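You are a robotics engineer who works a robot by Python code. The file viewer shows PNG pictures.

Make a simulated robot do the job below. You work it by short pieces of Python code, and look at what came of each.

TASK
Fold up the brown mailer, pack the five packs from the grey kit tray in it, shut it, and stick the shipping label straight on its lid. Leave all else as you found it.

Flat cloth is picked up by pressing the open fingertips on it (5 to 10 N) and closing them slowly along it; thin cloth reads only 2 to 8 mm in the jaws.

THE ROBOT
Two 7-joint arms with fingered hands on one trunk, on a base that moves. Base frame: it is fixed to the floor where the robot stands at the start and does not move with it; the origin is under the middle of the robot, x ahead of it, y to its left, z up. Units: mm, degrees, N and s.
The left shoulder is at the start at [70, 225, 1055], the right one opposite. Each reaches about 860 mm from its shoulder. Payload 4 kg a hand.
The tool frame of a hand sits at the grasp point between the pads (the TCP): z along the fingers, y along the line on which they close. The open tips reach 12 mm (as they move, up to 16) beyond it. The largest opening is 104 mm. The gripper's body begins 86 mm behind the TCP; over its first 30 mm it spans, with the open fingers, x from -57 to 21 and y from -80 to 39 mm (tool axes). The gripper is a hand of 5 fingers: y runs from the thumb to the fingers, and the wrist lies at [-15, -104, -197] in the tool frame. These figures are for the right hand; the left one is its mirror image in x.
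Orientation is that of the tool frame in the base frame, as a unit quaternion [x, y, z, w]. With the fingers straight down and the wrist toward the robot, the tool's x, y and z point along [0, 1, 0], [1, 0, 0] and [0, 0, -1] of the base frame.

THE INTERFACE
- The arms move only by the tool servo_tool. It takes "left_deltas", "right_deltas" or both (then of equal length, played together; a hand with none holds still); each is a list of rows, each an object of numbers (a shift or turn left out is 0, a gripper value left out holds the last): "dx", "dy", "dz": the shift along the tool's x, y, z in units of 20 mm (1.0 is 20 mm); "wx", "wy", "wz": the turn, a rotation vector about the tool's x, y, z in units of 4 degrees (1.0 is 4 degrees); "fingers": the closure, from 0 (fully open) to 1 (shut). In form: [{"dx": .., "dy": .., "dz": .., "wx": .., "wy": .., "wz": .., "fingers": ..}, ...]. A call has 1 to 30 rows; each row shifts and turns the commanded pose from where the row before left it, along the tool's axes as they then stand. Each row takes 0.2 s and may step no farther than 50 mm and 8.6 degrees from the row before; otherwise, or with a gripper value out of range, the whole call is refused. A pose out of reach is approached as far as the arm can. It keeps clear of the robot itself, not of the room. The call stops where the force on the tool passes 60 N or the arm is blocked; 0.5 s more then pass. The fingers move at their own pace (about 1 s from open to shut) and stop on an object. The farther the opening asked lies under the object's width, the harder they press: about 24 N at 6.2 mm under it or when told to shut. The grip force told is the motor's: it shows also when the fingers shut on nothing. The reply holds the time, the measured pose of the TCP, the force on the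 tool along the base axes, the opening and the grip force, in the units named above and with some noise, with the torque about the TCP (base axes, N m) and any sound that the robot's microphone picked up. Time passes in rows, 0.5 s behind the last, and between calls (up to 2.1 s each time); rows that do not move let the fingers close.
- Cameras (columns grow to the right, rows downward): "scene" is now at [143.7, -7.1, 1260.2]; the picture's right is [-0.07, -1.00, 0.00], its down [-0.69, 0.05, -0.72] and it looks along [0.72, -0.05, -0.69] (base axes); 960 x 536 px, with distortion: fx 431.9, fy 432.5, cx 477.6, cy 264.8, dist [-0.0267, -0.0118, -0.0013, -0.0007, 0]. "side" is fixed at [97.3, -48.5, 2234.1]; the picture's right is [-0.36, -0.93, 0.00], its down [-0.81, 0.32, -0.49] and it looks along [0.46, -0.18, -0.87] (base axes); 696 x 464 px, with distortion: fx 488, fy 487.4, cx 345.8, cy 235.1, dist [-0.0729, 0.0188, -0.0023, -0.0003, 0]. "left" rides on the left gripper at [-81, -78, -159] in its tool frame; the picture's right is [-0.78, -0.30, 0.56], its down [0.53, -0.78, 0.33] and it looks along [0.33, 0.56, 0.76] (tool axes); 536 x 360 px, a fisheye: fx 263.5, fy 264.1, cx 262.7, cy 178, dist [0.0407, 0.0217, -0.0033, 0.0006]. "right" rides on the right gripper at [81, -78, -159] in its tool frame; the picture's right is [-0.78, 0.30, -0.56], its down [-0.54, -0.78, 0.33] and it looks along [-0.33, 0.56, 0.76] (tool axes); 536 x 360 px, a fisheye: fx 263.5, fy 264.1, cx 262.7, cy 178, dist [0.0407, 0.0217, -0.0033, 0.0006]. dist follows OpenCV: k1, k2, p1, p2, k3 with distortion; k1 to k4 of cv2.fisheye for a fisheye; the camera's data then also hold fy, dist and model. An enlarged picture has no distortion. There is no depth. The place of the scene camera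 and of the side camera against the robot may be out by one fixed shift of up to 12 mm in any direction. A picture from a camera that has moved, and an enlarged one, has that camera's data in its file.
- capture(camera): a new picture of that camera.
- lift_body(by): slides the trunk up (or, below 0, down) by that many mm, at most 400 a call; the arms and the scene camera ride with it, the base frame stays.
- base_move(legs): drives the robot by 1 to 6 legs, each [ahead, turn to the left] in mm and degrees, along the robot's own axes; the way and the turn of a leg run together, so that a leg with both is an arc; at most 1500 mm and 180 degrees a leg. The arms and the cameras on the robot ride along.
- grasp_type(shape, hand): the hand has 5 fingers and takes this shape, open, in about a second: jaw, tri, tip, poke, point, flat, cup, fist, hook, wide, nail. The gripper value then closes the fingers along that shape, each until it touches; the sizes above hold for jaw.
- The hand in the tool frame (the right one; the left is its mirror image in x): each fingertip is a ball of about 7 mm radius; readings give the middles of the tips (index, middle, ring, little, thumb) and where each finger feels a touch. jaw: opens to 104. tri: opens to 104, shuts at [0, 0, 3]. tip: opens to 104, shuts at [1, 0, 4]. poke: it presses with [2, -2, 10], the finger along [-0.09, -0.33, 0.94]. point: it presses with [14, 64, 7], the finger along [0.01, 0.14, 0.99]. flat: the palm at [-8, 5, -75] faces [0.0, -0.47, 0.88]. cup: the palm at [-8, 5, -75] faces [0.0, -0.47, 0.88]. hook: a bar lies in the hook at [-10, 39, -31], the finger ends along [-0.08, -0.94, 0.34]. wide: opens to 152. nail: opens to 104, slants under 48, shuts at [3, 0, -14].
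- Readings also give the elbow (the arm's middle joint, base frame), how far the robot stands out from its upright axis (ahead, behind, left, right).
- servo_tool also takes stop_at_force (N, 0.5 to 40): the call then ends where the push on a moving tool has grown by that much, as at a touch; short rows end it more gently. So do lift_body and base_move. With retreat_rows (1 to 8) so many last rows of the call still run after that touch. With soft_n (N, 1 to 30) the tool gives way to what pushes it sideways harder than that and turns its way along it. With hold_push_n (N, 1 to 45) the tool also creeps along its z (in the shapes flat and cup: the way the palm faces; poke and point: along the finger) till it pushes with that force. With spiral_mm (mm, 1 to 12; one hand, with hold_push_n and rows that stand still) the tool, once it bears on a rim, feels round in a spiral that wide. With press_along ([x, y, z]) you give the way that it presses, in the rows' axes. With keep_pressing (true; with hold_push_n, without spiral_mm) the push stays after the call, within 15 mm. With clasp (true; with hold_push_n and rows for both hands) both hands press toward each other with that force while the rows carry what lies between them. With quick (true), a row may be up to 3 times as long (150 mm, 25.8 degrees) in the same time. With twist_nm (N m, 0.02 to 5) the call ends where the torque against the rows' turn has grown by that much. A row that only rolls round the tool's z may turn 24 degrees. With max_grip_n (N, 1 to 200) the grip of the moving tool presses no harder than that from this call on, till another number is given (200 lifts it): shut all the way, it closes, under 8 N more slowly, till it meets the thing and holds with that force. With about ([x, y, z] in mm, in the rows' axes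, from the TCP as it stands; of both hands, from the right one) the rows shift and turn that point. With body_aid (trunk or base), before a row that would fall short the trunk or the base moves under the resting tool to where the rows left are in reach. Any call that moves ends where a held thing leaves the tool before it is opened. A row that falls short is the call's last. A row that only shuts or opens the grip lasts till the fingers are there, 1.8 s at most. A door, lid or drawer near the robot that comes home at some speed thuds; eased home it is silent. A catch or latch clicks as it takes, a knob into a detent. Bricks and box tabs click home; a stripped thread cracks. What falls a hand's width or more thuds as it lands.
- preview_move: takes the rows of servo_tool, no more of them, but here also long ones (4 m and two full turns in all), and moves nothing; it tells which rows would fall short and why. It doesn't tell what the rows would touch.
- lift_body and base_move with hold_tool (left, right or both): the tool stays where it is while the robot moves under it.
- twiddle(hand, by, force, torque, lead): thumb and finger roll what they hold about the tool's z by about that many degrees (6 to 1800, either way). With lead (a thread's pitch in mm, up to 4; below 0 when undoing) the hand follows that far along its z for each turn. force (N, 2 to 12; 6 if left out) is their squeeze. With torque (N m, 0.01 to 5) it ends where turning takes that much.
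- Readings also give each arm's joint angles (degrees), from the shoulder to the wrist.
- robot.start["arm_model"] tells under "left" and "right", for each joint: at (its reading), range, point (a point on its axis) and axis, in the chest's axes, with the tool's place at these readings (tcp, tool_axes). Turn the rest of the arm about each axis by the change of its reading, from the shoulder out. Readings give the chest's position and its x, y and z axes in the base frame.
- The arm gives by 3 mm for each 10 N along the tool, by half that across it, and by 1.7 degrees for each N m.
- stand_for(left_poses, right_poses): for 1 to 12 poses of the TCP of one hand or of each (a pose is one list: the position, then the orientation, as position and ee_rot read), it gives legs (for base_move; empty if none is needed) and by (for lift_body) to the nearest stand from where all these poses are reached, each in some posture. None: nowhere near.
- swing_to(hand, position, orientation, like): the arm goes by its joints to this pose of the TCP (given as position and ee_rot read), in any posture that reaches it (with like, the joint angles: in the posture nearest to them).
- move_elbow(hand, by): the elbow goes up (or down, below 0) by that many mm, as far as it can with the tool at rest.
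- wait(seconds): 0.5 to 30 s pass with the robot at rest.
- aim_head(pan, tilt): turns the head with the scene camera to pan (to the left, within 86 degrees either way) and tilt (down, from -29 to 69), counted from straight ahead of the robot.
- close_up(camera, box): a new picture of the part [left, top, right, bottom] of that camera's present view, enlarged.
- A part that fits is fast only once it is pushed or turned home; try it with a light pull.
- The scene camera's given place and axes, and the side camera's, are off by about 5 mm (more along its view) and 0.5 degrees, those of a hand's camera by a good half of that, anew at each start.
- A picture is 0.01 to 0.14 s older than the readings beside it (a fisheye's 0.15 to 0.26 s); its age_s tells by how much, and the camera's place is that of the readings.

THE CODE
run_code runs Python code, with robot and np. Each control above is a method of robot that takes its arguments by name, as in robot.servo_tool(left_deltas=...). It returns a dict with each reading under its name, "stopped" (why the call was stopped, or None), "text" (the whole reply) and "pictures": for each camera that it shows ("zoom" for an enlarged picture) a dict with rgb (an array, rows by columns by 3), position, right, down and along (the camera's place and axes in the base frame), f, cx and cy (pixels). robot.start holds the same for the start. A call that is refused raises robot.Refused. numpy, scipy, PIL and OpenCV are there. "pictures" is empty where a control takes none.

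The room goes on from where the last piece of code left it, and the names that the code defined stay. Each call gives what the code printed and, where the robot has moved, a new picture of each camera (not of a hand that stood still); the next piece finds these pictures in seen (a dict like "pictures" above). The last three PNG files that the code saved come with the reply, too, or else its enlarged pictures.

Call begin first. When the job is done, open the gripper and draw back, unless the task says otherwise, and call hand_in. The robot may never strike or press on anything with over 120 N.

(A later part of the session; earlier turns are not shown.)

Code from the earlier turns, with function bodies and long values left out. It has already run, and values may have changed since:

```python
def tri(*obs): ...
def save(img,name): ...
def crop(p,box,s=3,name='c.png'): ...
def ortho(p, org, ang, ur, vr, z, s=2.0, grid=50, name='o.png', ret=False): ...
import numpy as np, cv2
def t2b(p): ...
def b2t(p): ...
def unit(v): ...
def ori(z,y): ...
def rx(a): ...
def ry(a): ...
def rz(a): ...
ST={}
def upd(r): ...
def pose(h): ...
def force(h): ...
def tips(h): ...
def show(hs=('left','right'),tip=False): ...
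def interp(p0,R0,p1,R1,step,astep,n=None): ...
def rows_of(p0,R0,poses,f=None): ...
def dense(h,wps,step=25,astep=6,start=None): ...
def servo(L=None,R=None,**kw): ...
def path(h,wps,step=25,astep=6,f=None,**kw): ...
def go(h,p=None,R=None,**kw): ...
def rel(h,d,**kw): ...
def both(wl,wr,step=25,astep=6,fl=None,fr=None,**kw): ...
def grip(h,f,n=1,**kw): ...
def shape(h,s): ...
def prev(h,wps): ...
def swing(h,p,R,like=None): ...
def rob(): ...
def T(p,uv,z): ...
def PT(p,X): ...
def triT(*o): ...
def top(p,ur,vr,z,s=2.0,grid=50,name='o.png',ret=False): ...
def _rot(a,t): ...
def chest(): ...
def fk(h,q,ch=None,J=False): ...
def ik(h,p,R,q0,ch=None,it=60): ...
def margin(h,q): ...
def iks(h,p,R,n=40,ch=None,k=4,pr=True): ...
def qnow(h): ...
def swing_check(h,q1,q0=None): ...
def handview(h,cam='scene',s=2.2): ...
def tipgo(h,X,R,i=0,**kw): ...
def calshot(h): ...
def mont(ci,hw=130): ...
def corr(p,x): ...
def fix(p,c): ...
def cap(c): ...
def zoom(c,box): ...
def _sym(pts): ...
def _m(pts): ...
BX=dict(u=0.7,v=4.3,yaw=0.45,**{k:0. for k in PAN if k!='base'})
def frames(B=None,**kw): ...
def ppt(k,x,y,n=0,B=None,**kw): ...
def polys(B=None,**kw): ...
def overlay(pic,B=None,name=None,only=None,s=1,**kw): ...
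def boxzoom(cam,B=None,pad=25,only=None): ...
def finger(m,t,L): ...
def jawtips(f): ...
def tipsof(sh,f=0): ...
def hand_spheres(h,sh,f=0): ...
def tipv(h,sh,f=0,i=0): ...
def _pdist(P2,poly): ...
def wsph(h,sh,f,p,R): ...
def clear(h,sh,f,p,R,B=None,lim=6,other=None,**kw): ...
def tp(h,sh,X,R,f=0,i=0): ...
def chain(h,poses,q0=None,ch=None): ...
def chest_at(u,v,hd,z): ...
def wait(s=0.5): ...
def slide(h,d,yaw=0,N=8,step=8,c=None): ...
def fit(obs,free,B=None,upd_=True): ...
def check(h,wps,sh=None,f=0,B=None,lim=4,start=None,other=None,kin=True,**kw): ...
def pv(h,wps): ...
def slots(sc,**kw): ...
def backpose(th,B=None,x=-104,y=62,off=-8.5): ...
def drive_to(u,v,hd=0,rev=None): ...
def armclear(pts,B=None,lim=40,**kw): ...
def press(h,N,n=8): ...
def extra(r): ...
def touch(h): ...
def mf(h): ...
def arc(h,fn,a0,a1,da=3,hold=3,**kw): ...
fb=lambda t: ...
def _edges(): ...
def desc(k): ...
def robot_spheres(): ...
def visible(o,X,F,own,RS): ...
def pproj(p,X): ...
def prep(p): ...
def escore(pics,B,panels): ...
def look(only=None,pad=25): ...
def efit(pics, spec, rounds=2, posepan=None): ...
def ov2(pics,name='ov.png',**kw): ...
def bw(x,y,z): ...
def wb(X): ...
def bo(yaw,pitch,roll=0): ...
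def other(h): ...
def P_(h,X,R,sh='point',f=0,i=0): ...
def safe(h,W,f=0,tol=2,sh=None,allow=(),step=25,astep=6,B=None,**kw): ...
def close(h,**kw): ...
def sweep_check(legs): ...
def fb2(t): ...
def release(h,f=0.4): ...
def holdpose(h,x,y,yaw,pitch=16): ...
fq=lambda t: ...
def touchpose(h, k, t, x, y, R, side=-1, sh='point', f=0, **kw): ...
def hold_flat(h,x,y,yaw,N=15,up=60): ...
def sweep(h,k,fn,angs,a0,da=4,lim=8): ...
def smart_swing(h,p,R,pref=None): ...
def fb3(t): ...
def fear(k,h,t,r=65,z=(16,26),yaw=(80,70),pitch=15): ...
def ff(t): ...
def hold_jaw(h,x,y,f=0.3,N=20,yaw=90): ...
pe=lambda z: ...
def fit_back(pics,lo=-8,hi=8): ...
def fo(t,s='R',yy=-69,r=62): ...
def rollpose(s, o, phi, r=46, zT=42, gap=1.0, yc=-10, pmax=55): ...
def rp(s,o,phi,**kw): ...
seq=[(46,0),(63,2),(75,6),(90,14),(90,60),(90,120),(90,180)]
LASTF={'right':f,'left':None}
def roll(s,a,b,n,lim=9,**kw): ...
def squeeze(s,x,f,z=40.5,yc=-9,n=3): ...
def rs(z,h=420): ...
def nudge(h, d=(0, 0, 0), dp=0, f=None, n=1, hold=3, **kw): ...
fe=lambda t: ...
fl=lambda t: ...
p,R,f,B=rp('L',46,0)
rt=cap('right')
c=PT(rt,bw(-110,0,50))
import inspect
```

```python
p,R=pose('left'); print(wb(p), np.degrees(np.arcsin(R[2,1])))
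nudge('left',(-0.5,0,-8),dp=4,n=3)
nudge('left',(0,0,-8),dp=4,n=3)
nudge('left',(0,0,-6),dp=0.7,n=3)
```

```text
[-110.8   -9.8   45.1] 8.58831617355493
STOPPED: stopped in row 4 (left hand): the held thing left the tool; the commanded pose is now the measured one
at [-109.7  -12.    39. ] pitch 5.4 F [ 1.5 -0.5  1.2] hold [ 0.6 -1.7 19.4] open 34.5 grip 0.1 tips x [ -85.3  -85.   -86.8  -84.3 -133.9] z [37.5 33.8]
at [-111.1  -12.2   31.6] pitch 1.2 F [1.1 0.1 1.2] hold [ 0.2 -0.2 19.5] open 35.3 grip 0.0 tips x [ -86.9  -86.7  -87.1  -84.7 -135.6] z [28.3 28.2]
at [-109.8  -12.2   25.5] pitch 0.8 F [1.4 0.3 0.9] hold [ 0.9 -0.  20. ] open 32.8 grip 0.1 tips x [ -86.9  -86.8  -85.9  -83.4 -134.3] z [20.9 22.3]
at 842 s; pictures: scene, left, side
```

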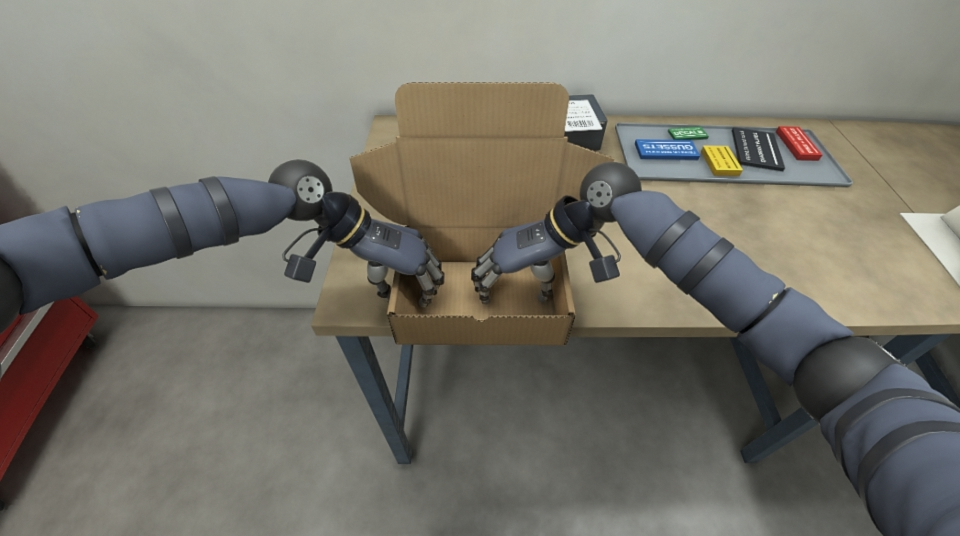

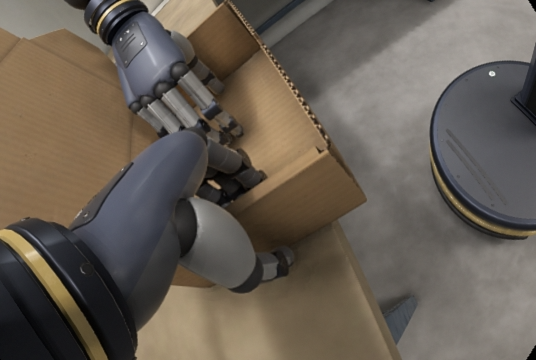

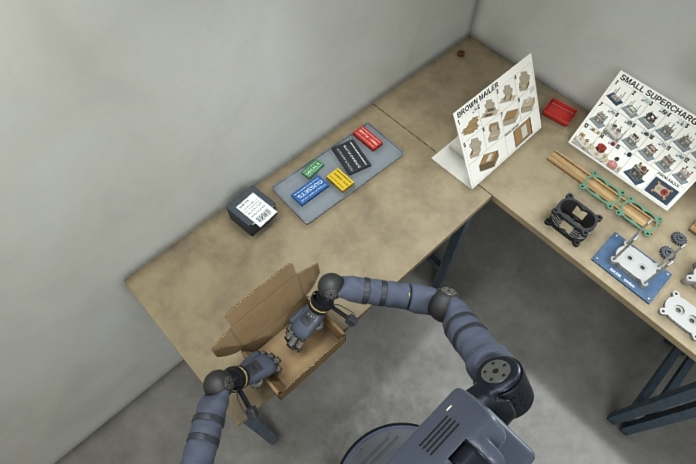

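```python
nudge('left',(-1.5,3,-3),dp=-0.5,n=2)
nudge('left',(-2,0,1.5),f=0.8)
nudge('left',(-1,0,1.5),f=1.0,hold=5)
nudge('left',(-1,0,1),dp=-4,n=2)
```

```text
at [-112.5   -8.2   22.3] pitch 1.3 F [ 1.6 -0.5  1.6] hold [ 0.8 -0.5 19.5] open 34.1 grip 0.1 tips x [ -88.3  -88.2  -88.6  -86.2 -137. ] z [19.7 18.9]
at [-114.9   -8.5   21.4] pitch 1.3 F [ 1.6 -0.3  0. ] hold [ 0.9 -0.1 19.3] open 24.5 grip 20.7 tips x [ -95.6  -95.4  -95.6  -97.7 -129. ] z [18.6 18.9]
at [-116.6   -9.    21.3] pitch 1.3 F [-3.6 -0.9 -2.1] hold [ 1.9 -0.6 20.2] open 18.1 grip 23.9 tips x [-100.7 -101.  -102.  -100.7 -128. ] z [18.5 19.1]
at [-118.7   -9.4   21.9] pitch 4.9 F [-5.4 -0.4 -3.2] hold [ 2.6  0.2 19.7] open 17.4 grip 24.4 tips x [-102.6 -104.1 -104.3 -103.5 -129.5] z [20.1 19.7]
at 847 s; pictures: scene, left, side
```

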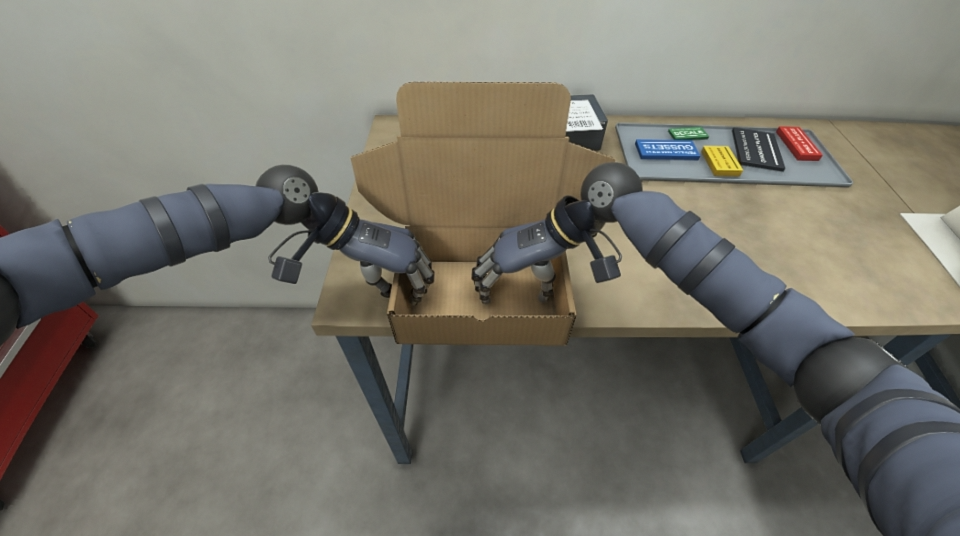

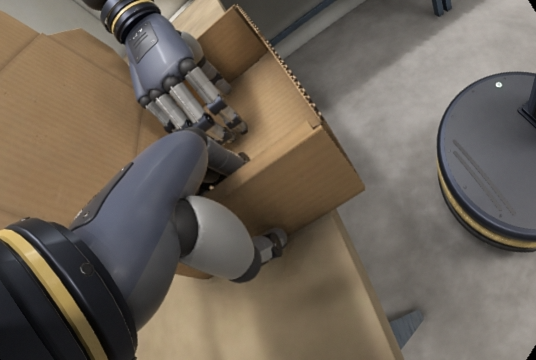

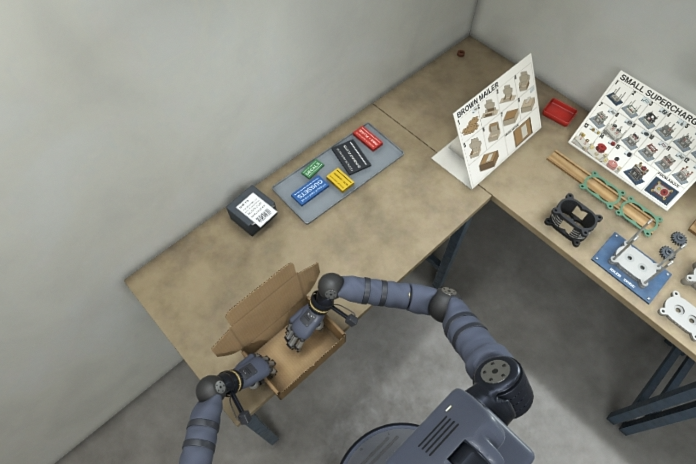

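```python
for i in range(3):
    r=nudge('left',(-1.8,0,0.3))
    if 'heard' in r['text']: print([l for l in r['text'].split('\n') if 'heard' in l])
    if ST['left_opening']<11.8: break
```

```text
at [-121.2   -8.1   23.6] pitch 4.9 F [-5.7 -0.4 -3.8] hold [ 3.  -0.5 21.2] open 12.4 grip 24.2 tips x [-109.8 -110.  -107.6 -110.4 -129.3] z [21.8 22. ]
at [-121.4   -8.5   24.1] pitch 4.9 F [-2.6  0.8 -4.1] hold [ 2.2 -0.7 21.7] open 11.7 grip 23.9 tips x [-110.1 -110.2 -107.8 -110.7 -129.6] z [22.3 22.5]
at 850 s; pictures: scene, left, side
```

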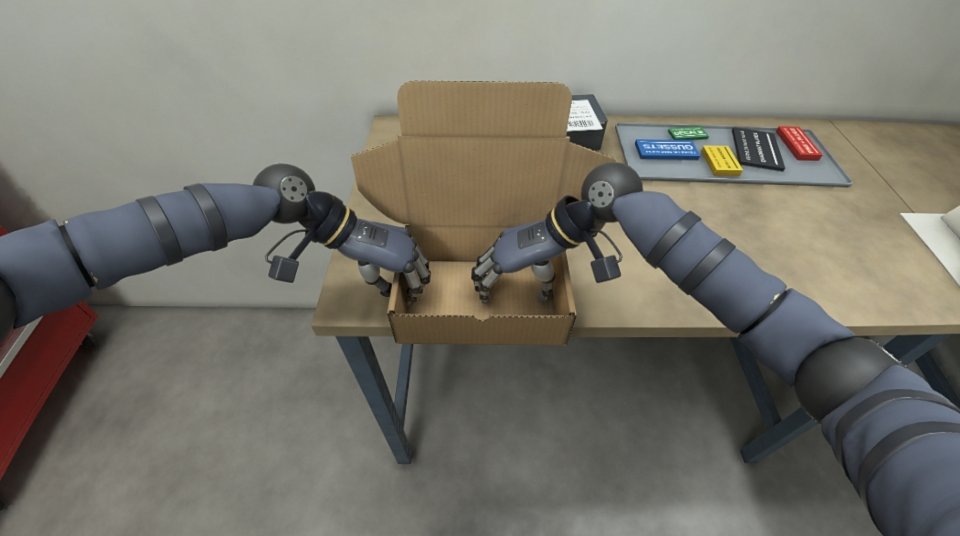

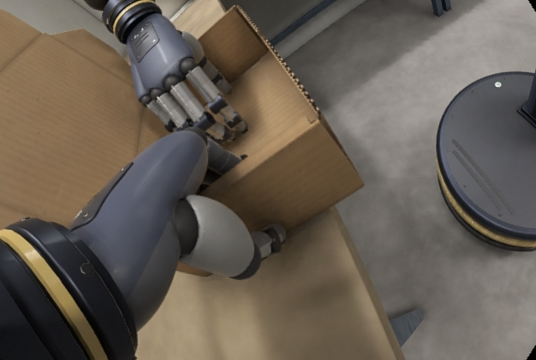

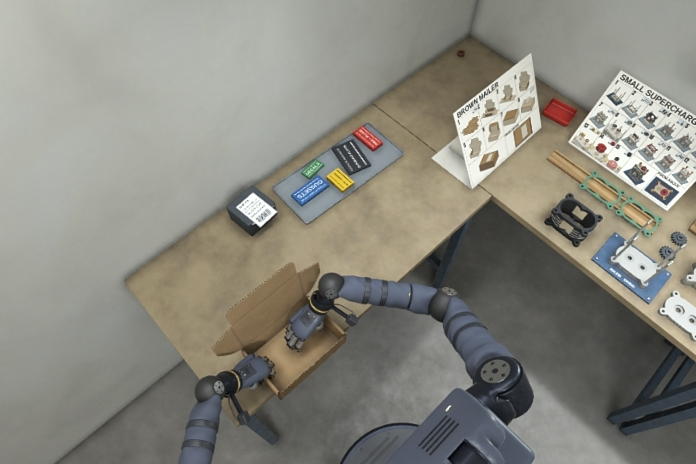

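```python
def heard(r):
    for l in r['text'].split('\n'):
        if 'heard' in l or 'sound' in l: print('>>',l[:300])
r=nudge('left',(-0.5,0,-2),dp=4,n=2); heard(r)
r=nudge('left',(0,0,-2),dp=2,n=2); heard(r)
```

```text
at [-119.5   -7.6   22.4] pitch 1.2 F [-2.4 -0.2 -3.3] hold [ 2.5 -0.5 20.5] open 11.0 grip 24.1 tips x [-108.3 -108.4 -105.9 -108.4 -127.7] z [19.8 21.3]
at [-120.8   -8.3   21.2] pitch -0.5 F [-2.2 -0.4  0.4] hold [ 2.  -0.2 20.5] open 9.9 grip 24.0 tips x [-111.  -110.1 -109.  -109.  -128.3] z [18.5 20. ]
at 852 s; pictures: scene, left, side
```

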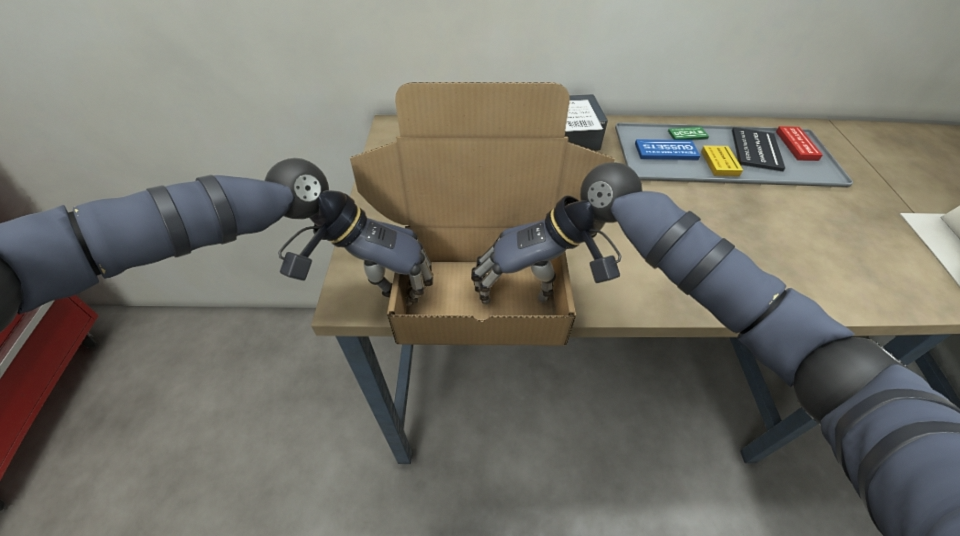

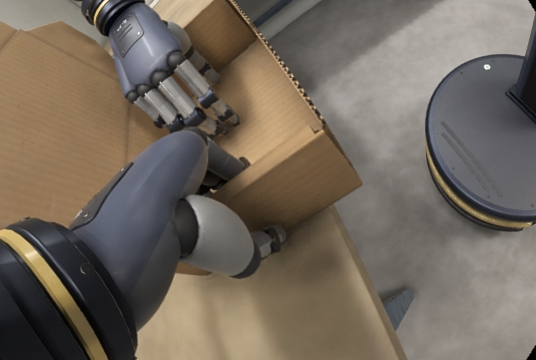

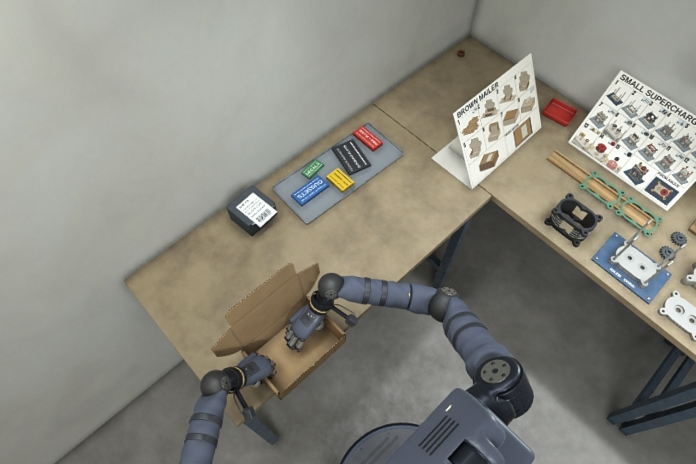

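```python
r=nudge('left',(-0.5,0,-2),dp=1,n=2); heard(r); print(r['text'][:1500])
```

```text
>> heard: click, click
at [-120.9   -8.5   20.9] pitch -1.7 F [-0.7 -1.   1.7] hold [ 1.3  0.6 20.6] open 9.9 grip 24.0 tips x [-111.1 -110.2 -109.  -108.6 -128.4] z [18.  19.8]
>> heard: click, click
t: 853.3
left_position: [467.9, 49.7, 839.9]
left_ee_rot: [0.983, 0.183, 0.0, -0.015]
left_wrist_force: [-0.9, -1.1, 1.9]
left_mean force: [-1.16, 0.26, 1.73]
left_ft_torque: [-0.06, -0.04, -0.04]
left_opening: 9.9
left_finger_force: 24.0
left_shape: jaw
left_fingertips: [[-5.4, 9.8, 2.6], [12.6, 10.7, 1.7], [26.8, 11.8, -0.3], [41.5, 11.8, -13.6], [0.1, -7.5, 1.3]]
left_touch: [[-5.3, 6.2, 2.6], [11.7, 6.5, 1.7], [27.1, 6.6, -1.1], -, [-0.2, -3.9, 0.2]]
left_joint angles: [74.7, 41.0, -93.5, 87.0, -71.5, 52.4, 123.7]
left_elbow: [171.9, 263.8, 1116.8]
right_position: [538.6, -109.6, 834.6]
right_ee_rot: [-0.186, 0.983, 0.005, 0.007]
right_wrist_force: [1.8, -1.0, 19.8]
right_mean force: [1.07, -1.02, 20.59]
right_still pressing with: 20
right_ft_torque: [-0.64, -0.2, -0.04]
right_opening: 72.5
right_finger_force: 0.0
right_shape: jaw
right_fingertips: [[6.0, 43.3, 3.2], [-10.8, 44.4, 5.0], [-28.1, 44.1, 0.8], [-41.9, 45.3, -13.6], [-0.1, -44.0, 2.3]]
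right_touch: [-, [-7.4, 44.3, 11.5], -, -, [3.8, -49.5, 10.6]]
right_joint angles: [48.3, 26.1, -52.9, 83.7, 78.9, -72.8, -49.9]
right_elbow: [439.3, -470.2, 995.4]
left joints allow a turn about the tool's z of: [320.0, -20.0]
trunk travel left (down, up): [-684.0, 256.0]
robot x, y, heading: [27.5, -252.8, 21.8]
stands out: [594.0, 270.0, 497.0, 437.0]
chest position: [23.0, -255.2, 1188.0]
chest axes: [[0.9293, 0.3694, 0.0024], [-0.3694, 0.9293, -0.0002], [-0.0023, -0.0007, 1.0]]
head pan, tilt: [0.0, 50.0]
heard: click, clic
at 853 s; pictures: scene, side
```

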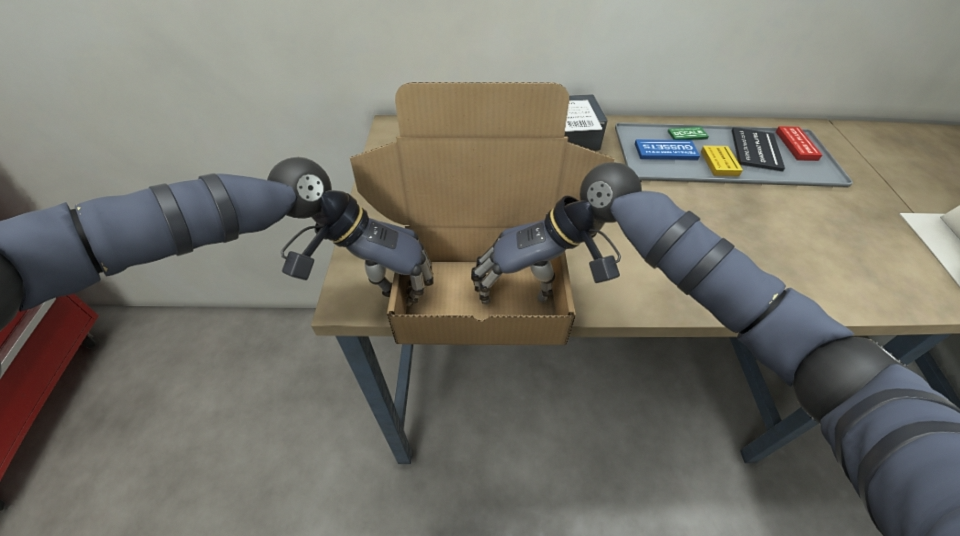

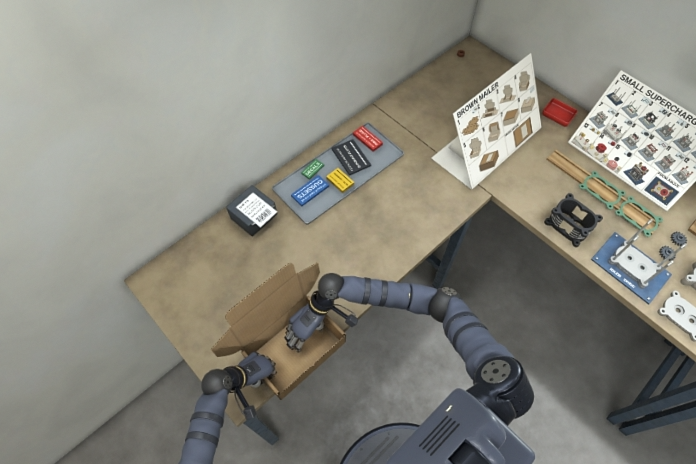

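```python
BX.update(oL=90,sL=90,iL=90,eBL=90,eFL=90)
rel('right',[0,0,8],step=2)
rel('right',[0,0,100],step=15)
show('right'); show('left')
z1=zoom('scene',[370,230,600,360]); save(z1['rgb'],'a.png') if False else None
import glob,os
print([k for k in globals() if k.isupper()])
```

```text
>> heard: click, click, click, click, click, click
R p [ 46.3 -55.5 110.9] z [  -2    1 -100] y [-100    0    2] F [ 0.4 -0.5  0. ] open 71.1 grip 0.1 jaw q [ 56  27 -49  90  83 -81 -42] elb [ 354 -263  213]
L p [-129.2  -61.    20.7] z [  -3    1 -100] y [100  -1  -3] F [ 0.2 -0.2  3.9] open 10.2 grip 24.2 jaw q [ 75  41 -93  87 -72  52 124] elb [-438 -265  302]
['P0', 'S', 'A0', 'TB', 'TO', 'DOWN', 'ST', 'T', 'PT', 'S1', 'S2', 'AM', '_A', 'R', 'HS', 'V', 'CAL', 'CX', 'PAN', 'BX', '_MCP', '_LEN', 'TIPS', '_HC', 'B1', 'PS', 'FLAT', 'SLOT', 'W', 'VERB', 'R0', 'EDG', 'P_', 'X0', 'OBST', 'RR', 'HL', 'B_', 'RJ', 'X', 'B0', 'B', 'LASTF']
at 857 s; pictures: scene, right, side, 783_zoom.png
```

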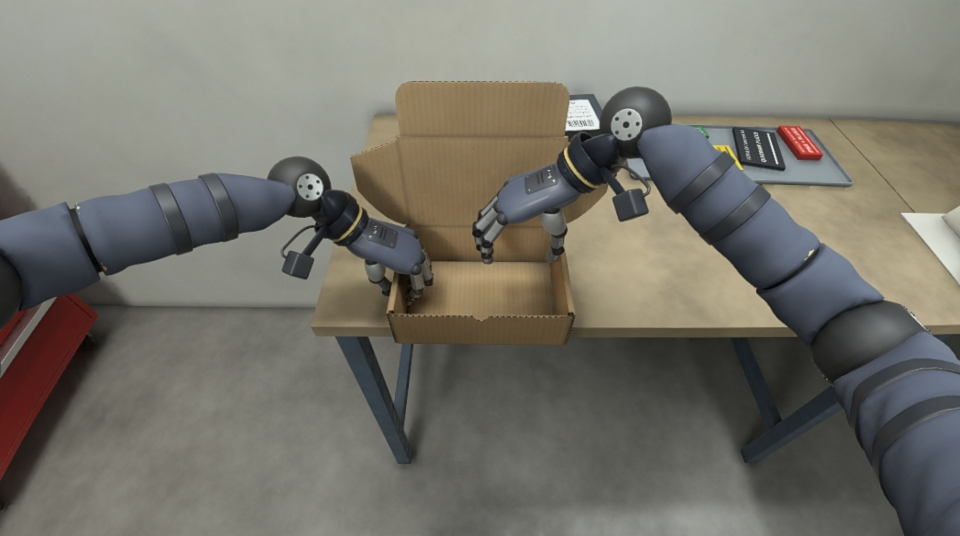

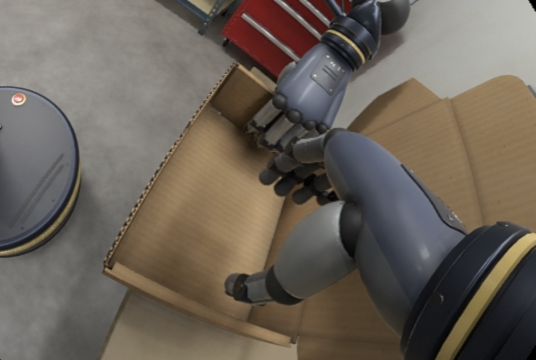

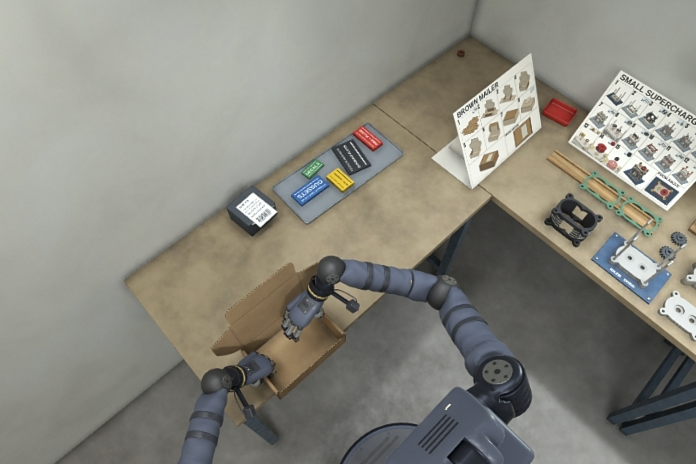

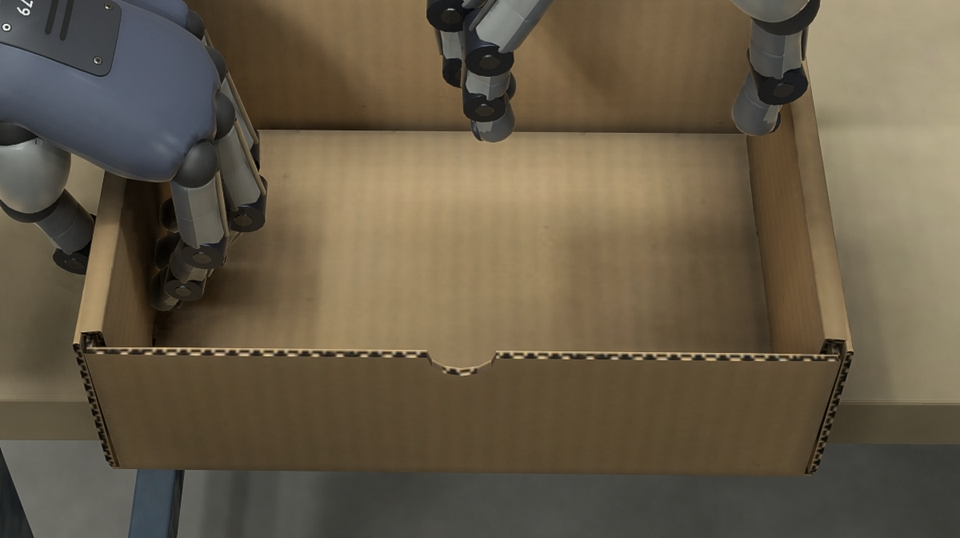

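```python
r=wait(1.0)
r=nudge('left',(0,0,-1.5),n=2,hold=5)
r=wait(1.0)
z1=zoom('scene',[380,255,470,335]); z2=zoom('scene',[510,245,600,325])
```

```text
at [-120.8   -6.4   20.6] pitch -1.6 F [-0.5  0.1  6.3] hold [-0.1  0.2  0.1] open 9.8 grip 24.4 tips x [-111.1 -111.6 -109.8 -108.8 -130.5] z [16.9 18.6]
at 861 s; pictures: scene, side, 788_zoom.png, 789_zoom.png
```

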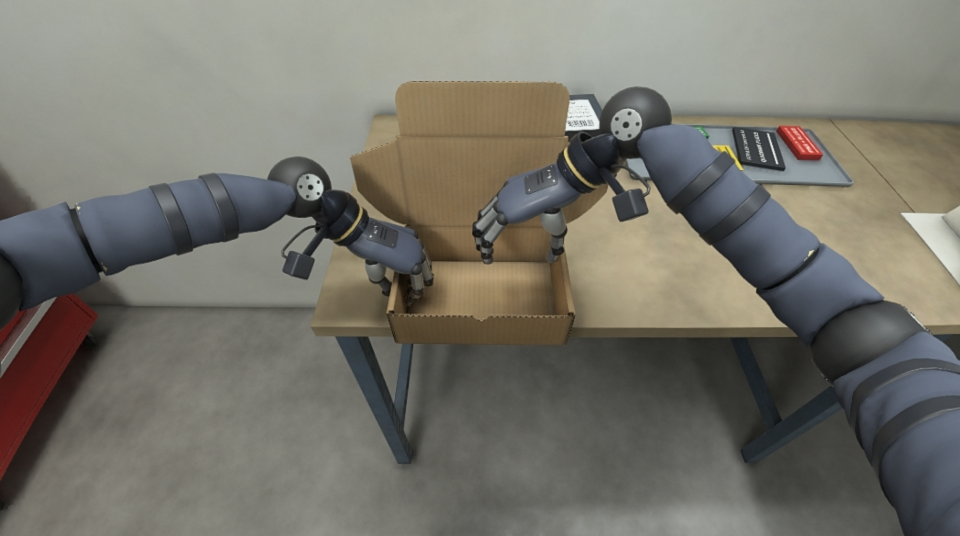

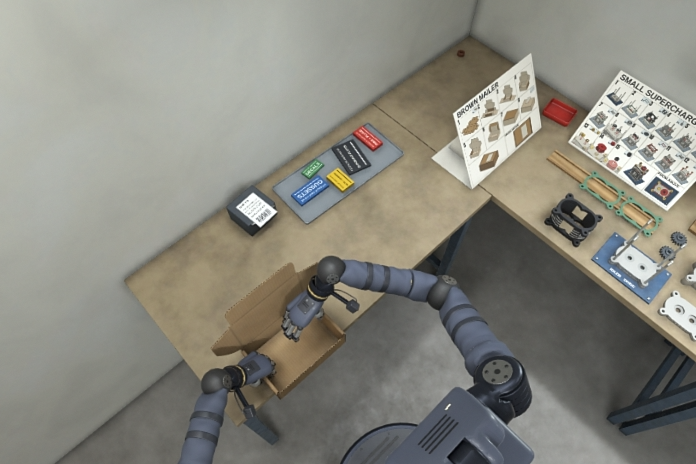

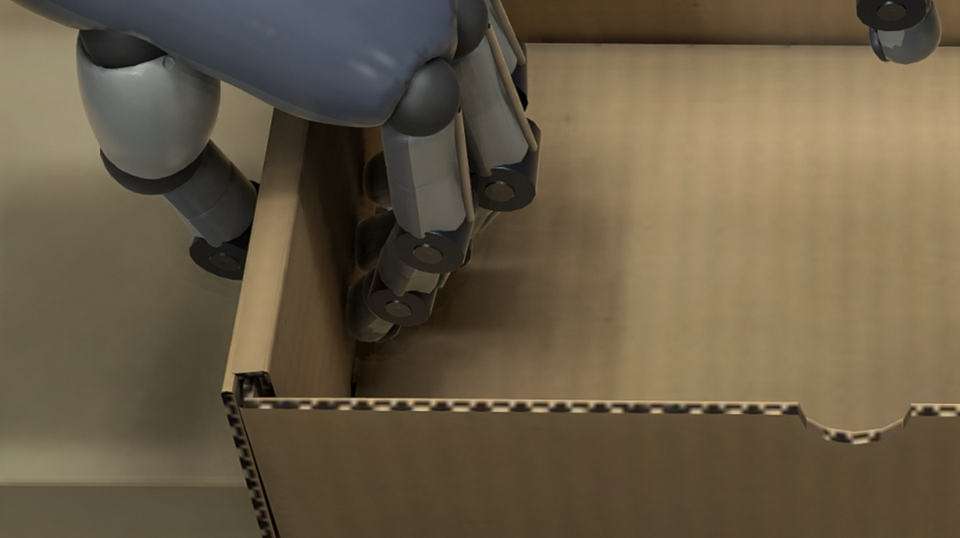

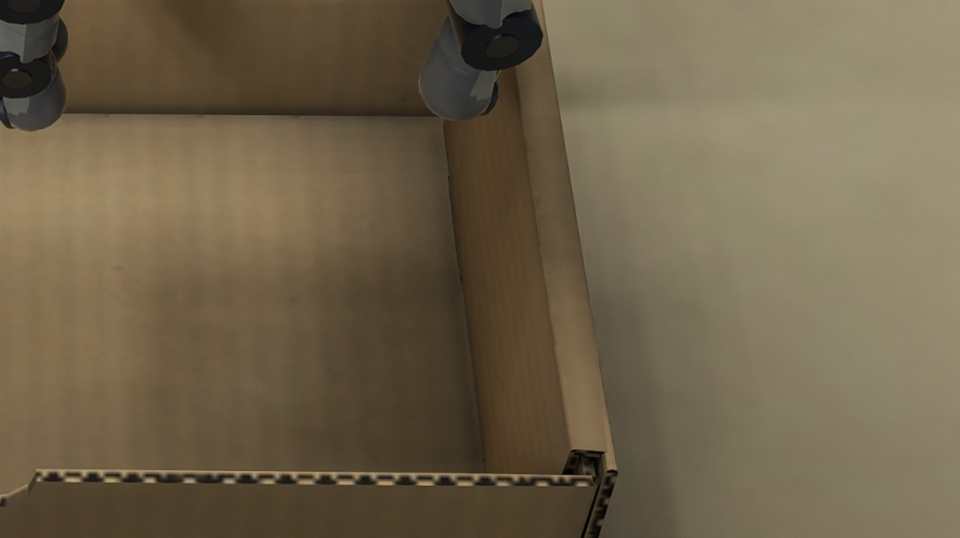

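```python
nudge('left',(0,0,1.5),n=2,hold=1)
nudge('left',(0,0,0),f=0.84)
nudge('left',(0,0,0),f=0.74)
nudge('left',(0,0,0),f=0.65)
rel('left',[0,0,105],step=12)
show('left')
z1=zoom('scene',[370,230,600,360]); z2=zoom('scene',[380,245,470,325])
```

```text
at [-119.4   -5.7   22.1] pitch -1.6 F [-0.1  0.   5.3] hold [ 0.8  0.  -0.1] open 9.8 grip 24.1 tips x [-109.6 -110.2 -108.1 -107.4 -129. ] z [18.4 20.1]
  >> heard: click, click, click, click
at [-119.8   -7.1   22.7] pitch -1.6 F [ 0.1 -0.   0.4] hold [-0.  -0.1 -0.1] open 16.0 grip 0.0 tips x [-103.9 -104.2 -104.7 -101.9 -136.3] z [17.6 20.4]
at [-119.6   -6.9   22.6] pitch -1.7 F [-0.1 -0.2 -0.1] hold [-0.1 -0.1  0.1] open 27.0 grip 0.0 tips x [ -99.6  -98.   -98.6  -97.2 -141.4] z [18.3 19.3]
at [-119.6   -6.9   22.6] pitch -1.5 F [ 0.  -0.2  0.1] hold [ 0.1 -0.1 -0.1] open 35.7 grip 0.1 tips x [ -94.9  -94.8  -93.5  -91.8 -145.5] z [18.  21.3]
L p [-128.4  -62.8  124.9] z [  -3    0 -100] y [100   0  -3] F [ 0.5 -0.2  0.5] open 35.7 grip 0.0 jaw q [ 84  44 -90  93 -68  61 131] elb [-447 -266  345]
at 869 s; pictures: scene, left, side, 796_zoom.png, 797_zoom.png
```

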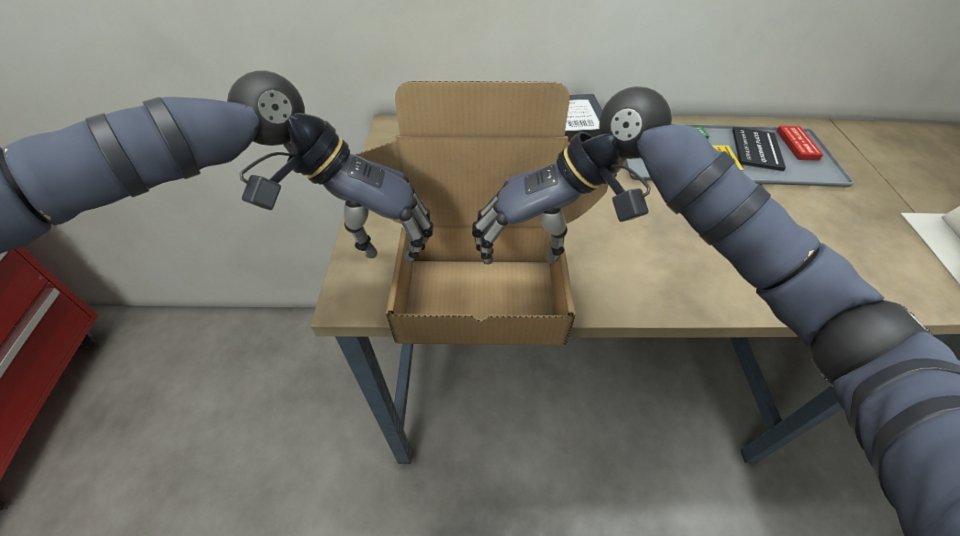

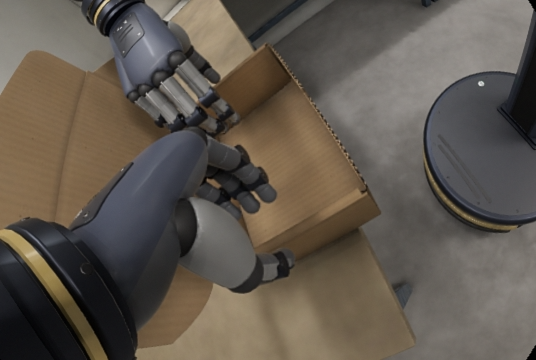

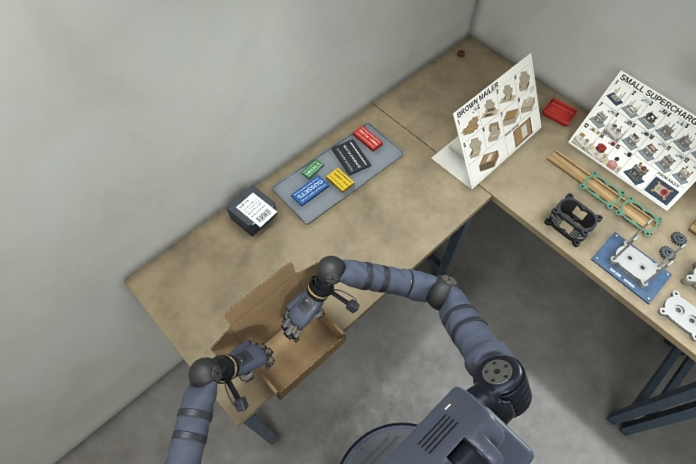

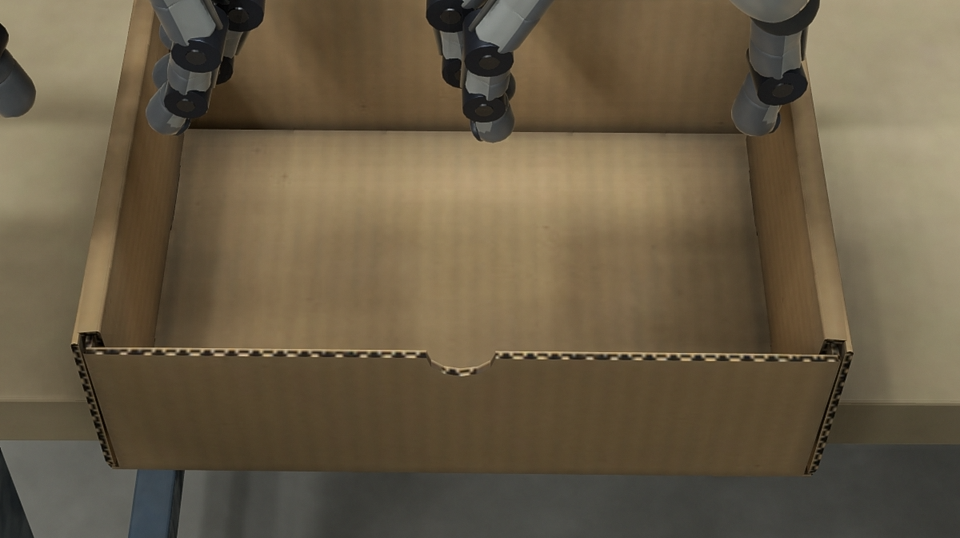

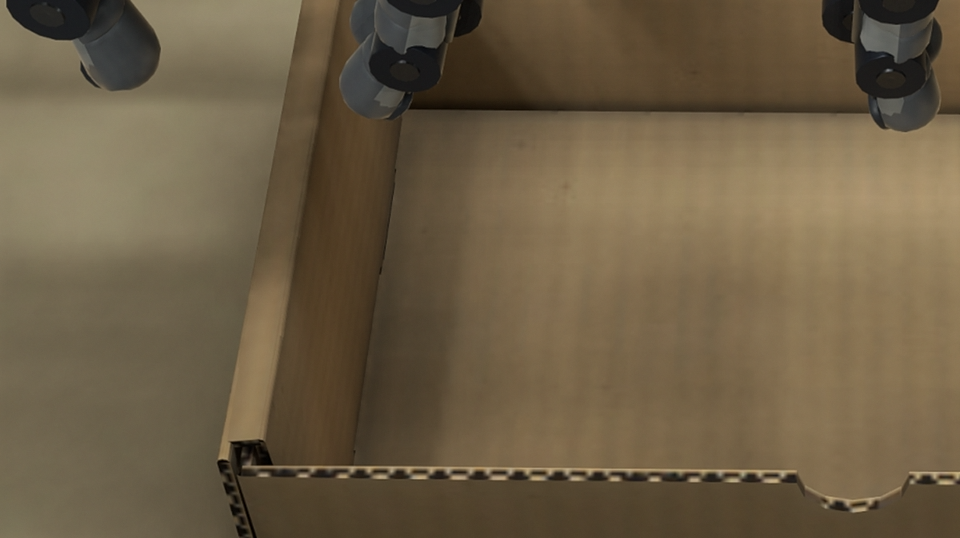

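```python
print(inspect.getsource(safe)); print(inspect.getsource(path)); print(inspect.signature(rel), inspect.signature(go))
safe('left',[(np.array([-230,-130,200.]),bo(-70,0))])
R=bo(90,0)
safe('right',[(bw(120,-8,112),R)],f=0.65)
show('right')
```

```text
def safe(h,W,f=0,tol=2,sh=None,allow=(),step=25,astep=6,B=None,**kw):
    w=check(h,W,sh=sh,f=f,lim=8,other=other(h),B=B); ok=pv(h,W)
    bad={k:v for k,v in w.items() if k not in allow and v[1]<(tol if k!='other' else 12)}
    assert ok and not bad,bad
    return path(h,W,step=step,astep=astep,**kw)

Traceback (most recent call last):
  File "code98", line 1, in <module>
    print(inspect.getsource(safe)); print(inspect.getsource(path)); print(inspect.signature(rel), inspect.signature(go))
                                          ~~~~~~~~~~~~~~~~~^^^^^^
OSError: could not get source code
at 869 s; pictures: none, as the robot has not moved
```

```python
safe('left',[(np.array([-230,-130,200.]),bo(-70,0))],f=0.65)
R=bo(90,0)
safe('right',[(bw(120,-8,115),R)],f=0.3)
grip('right',0.62,2)
show()
pics=look(); efit(pics,{'pose':3,'back':8,'front':4,'lid':6,'dL':6,'dR':6,'tuck':6})
```

```text
check left 15 {} ik err 0 margin 21
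  preview: every row is in reach
check right 7 {} ik err 0 margin 31
  preview: every row is in reach
L p [-231.4 -129.9  203.7] z [  -1    0 -100] y [94 34  0] F [-0.7 -0.2 -0.4] open 35.7 grip 0.0 jaw q [ 92  70 -86 115 -70  62 151] elb [-535 -380  376]
R p [110.2 -65.6 112.3] z [  -1    0 -100] y [-100    0    1] F [0.  0.  0.1] open 37.9 grip 0.1 jaw q [ 53  36 -46  94  87 -84 -45] elb [ 395 -284  214]
{'u': -10.1, 'v': -53.1, 'yaw': -0.5, 'back': 82.5, 'front': 88.5, 'eBL': 90.0, 'eBR': 90.0, 'eFR': 90.0, 'eFL': 90.0, 'lid': 4.0, 'dL': 3.5, 'dR': 5.5, 'oL': 90.0, 'sL': 90.0, 'iL': 90.0, 'oR': 88.5, 'sR': 90.0, 'iR': 90.0}
at 873 s; pictures: scene, right, left, side, 805_zoom.png, 807_zoom.png
```

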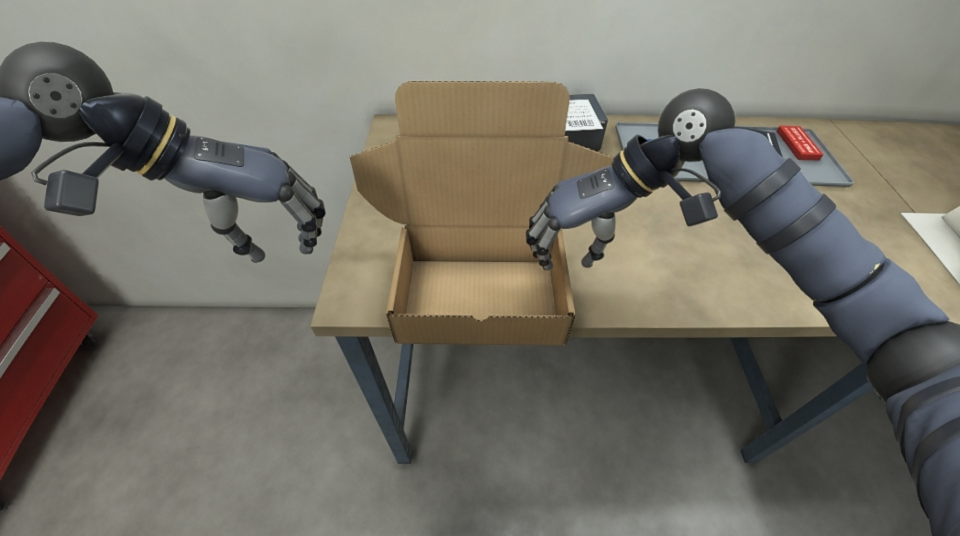

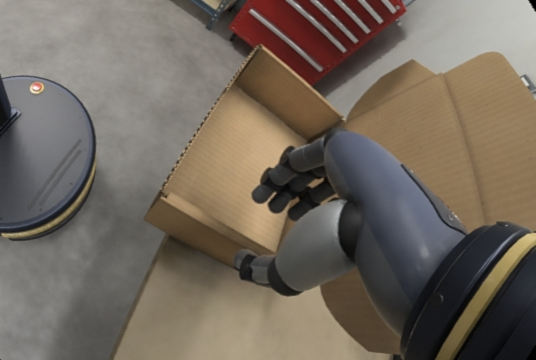

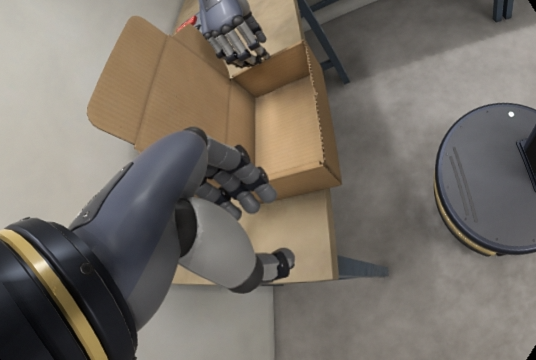

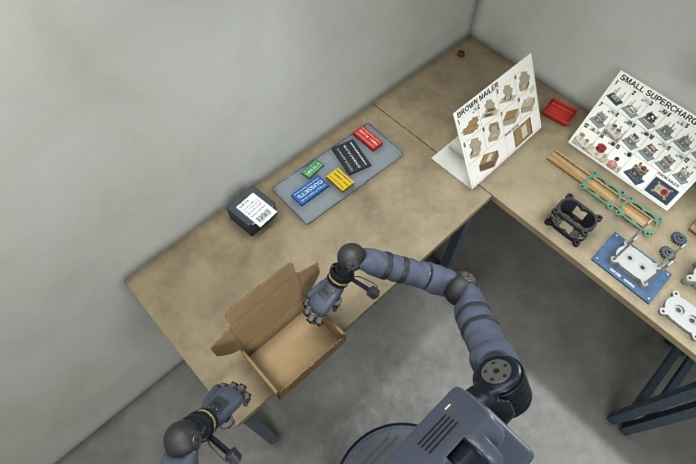

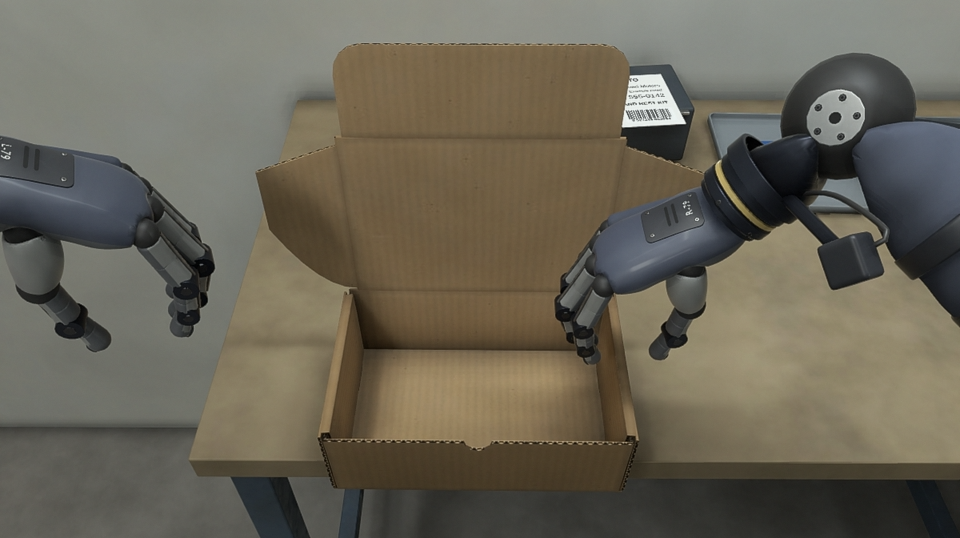

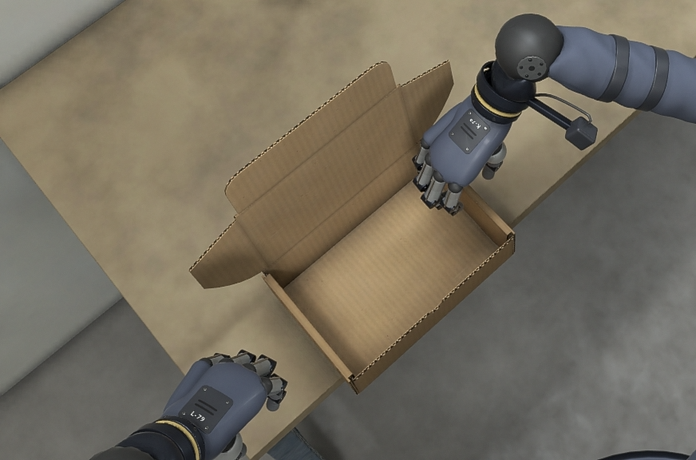

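```python
R=bo(90,0)
go('right',bw(120,-8,48),R,step=12)
close('right',max_grip_n=8); show('right'); print(touch('right'))
p0=pose('right')[0].copy()
rel('right',[85,48,0.5],step=6); show('right')
p1=pose('right')[0]; BX['u']+=p1[0]-p0[0]; BX['v']+=p1[1]-p0[1]
release('right',0.62)
rel('right',[0,0,75],step=15)
safe('right',[(np.array([330,-130,200.]),bo(70,0))],f=0.62)
pics=look(); efit(pics,{'pose':6,'back':8,'front':4,'lid':6,'dL':6,'dR':6,'tuck':6})
```

```text
R p [111.6 -61.8  52.6] z [   0    0 -100] y [-100    0    0] F [-0.4  0.4 -0.4] open 11.1 grip 8.2 jaw q [ 48  34 -47  90  84 -79 -51] elb [ 389 -297  191]
[[5.9, 4.8, 4.2], -, [-27.3, 5.1, 0.0], [-42.5, 4.4, -12.6], [-0.1, -5.3, 1.9]]
R p [197.  -14.7  51.4] z [   0    0 -100] y [-100    1    0] F [ 0.4 -0.1 -0.3] open 9.2 grip 8.1 jaw q [ 52  37 -44  74  89 -84 -66] elb [ 404 -290  212]
check right 19 {} ik err 0 margin 25
  preview: every row is in reach
{'u': 74.6, 'v': -3.8, 'yaw': -2.3, 'back': 82.5, 'front': 88.5, 'eBL': 90.0, 'eBR': 90.0, 'eFR': 90.0, 'eFL': 90.0, 'lid': 3.0, 'dL': 6.5, 'dR': 8.0, 'tuck': 3.0, 'oL': 90.0, 'sL': 90.0, 'iL': 90.0, 'oR': 88.5, 'sR': 90.0, 'iR': 90.0}
at 888 s; pictures: scene, right, side, 817_zoom.png, 819_zoom.png
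```

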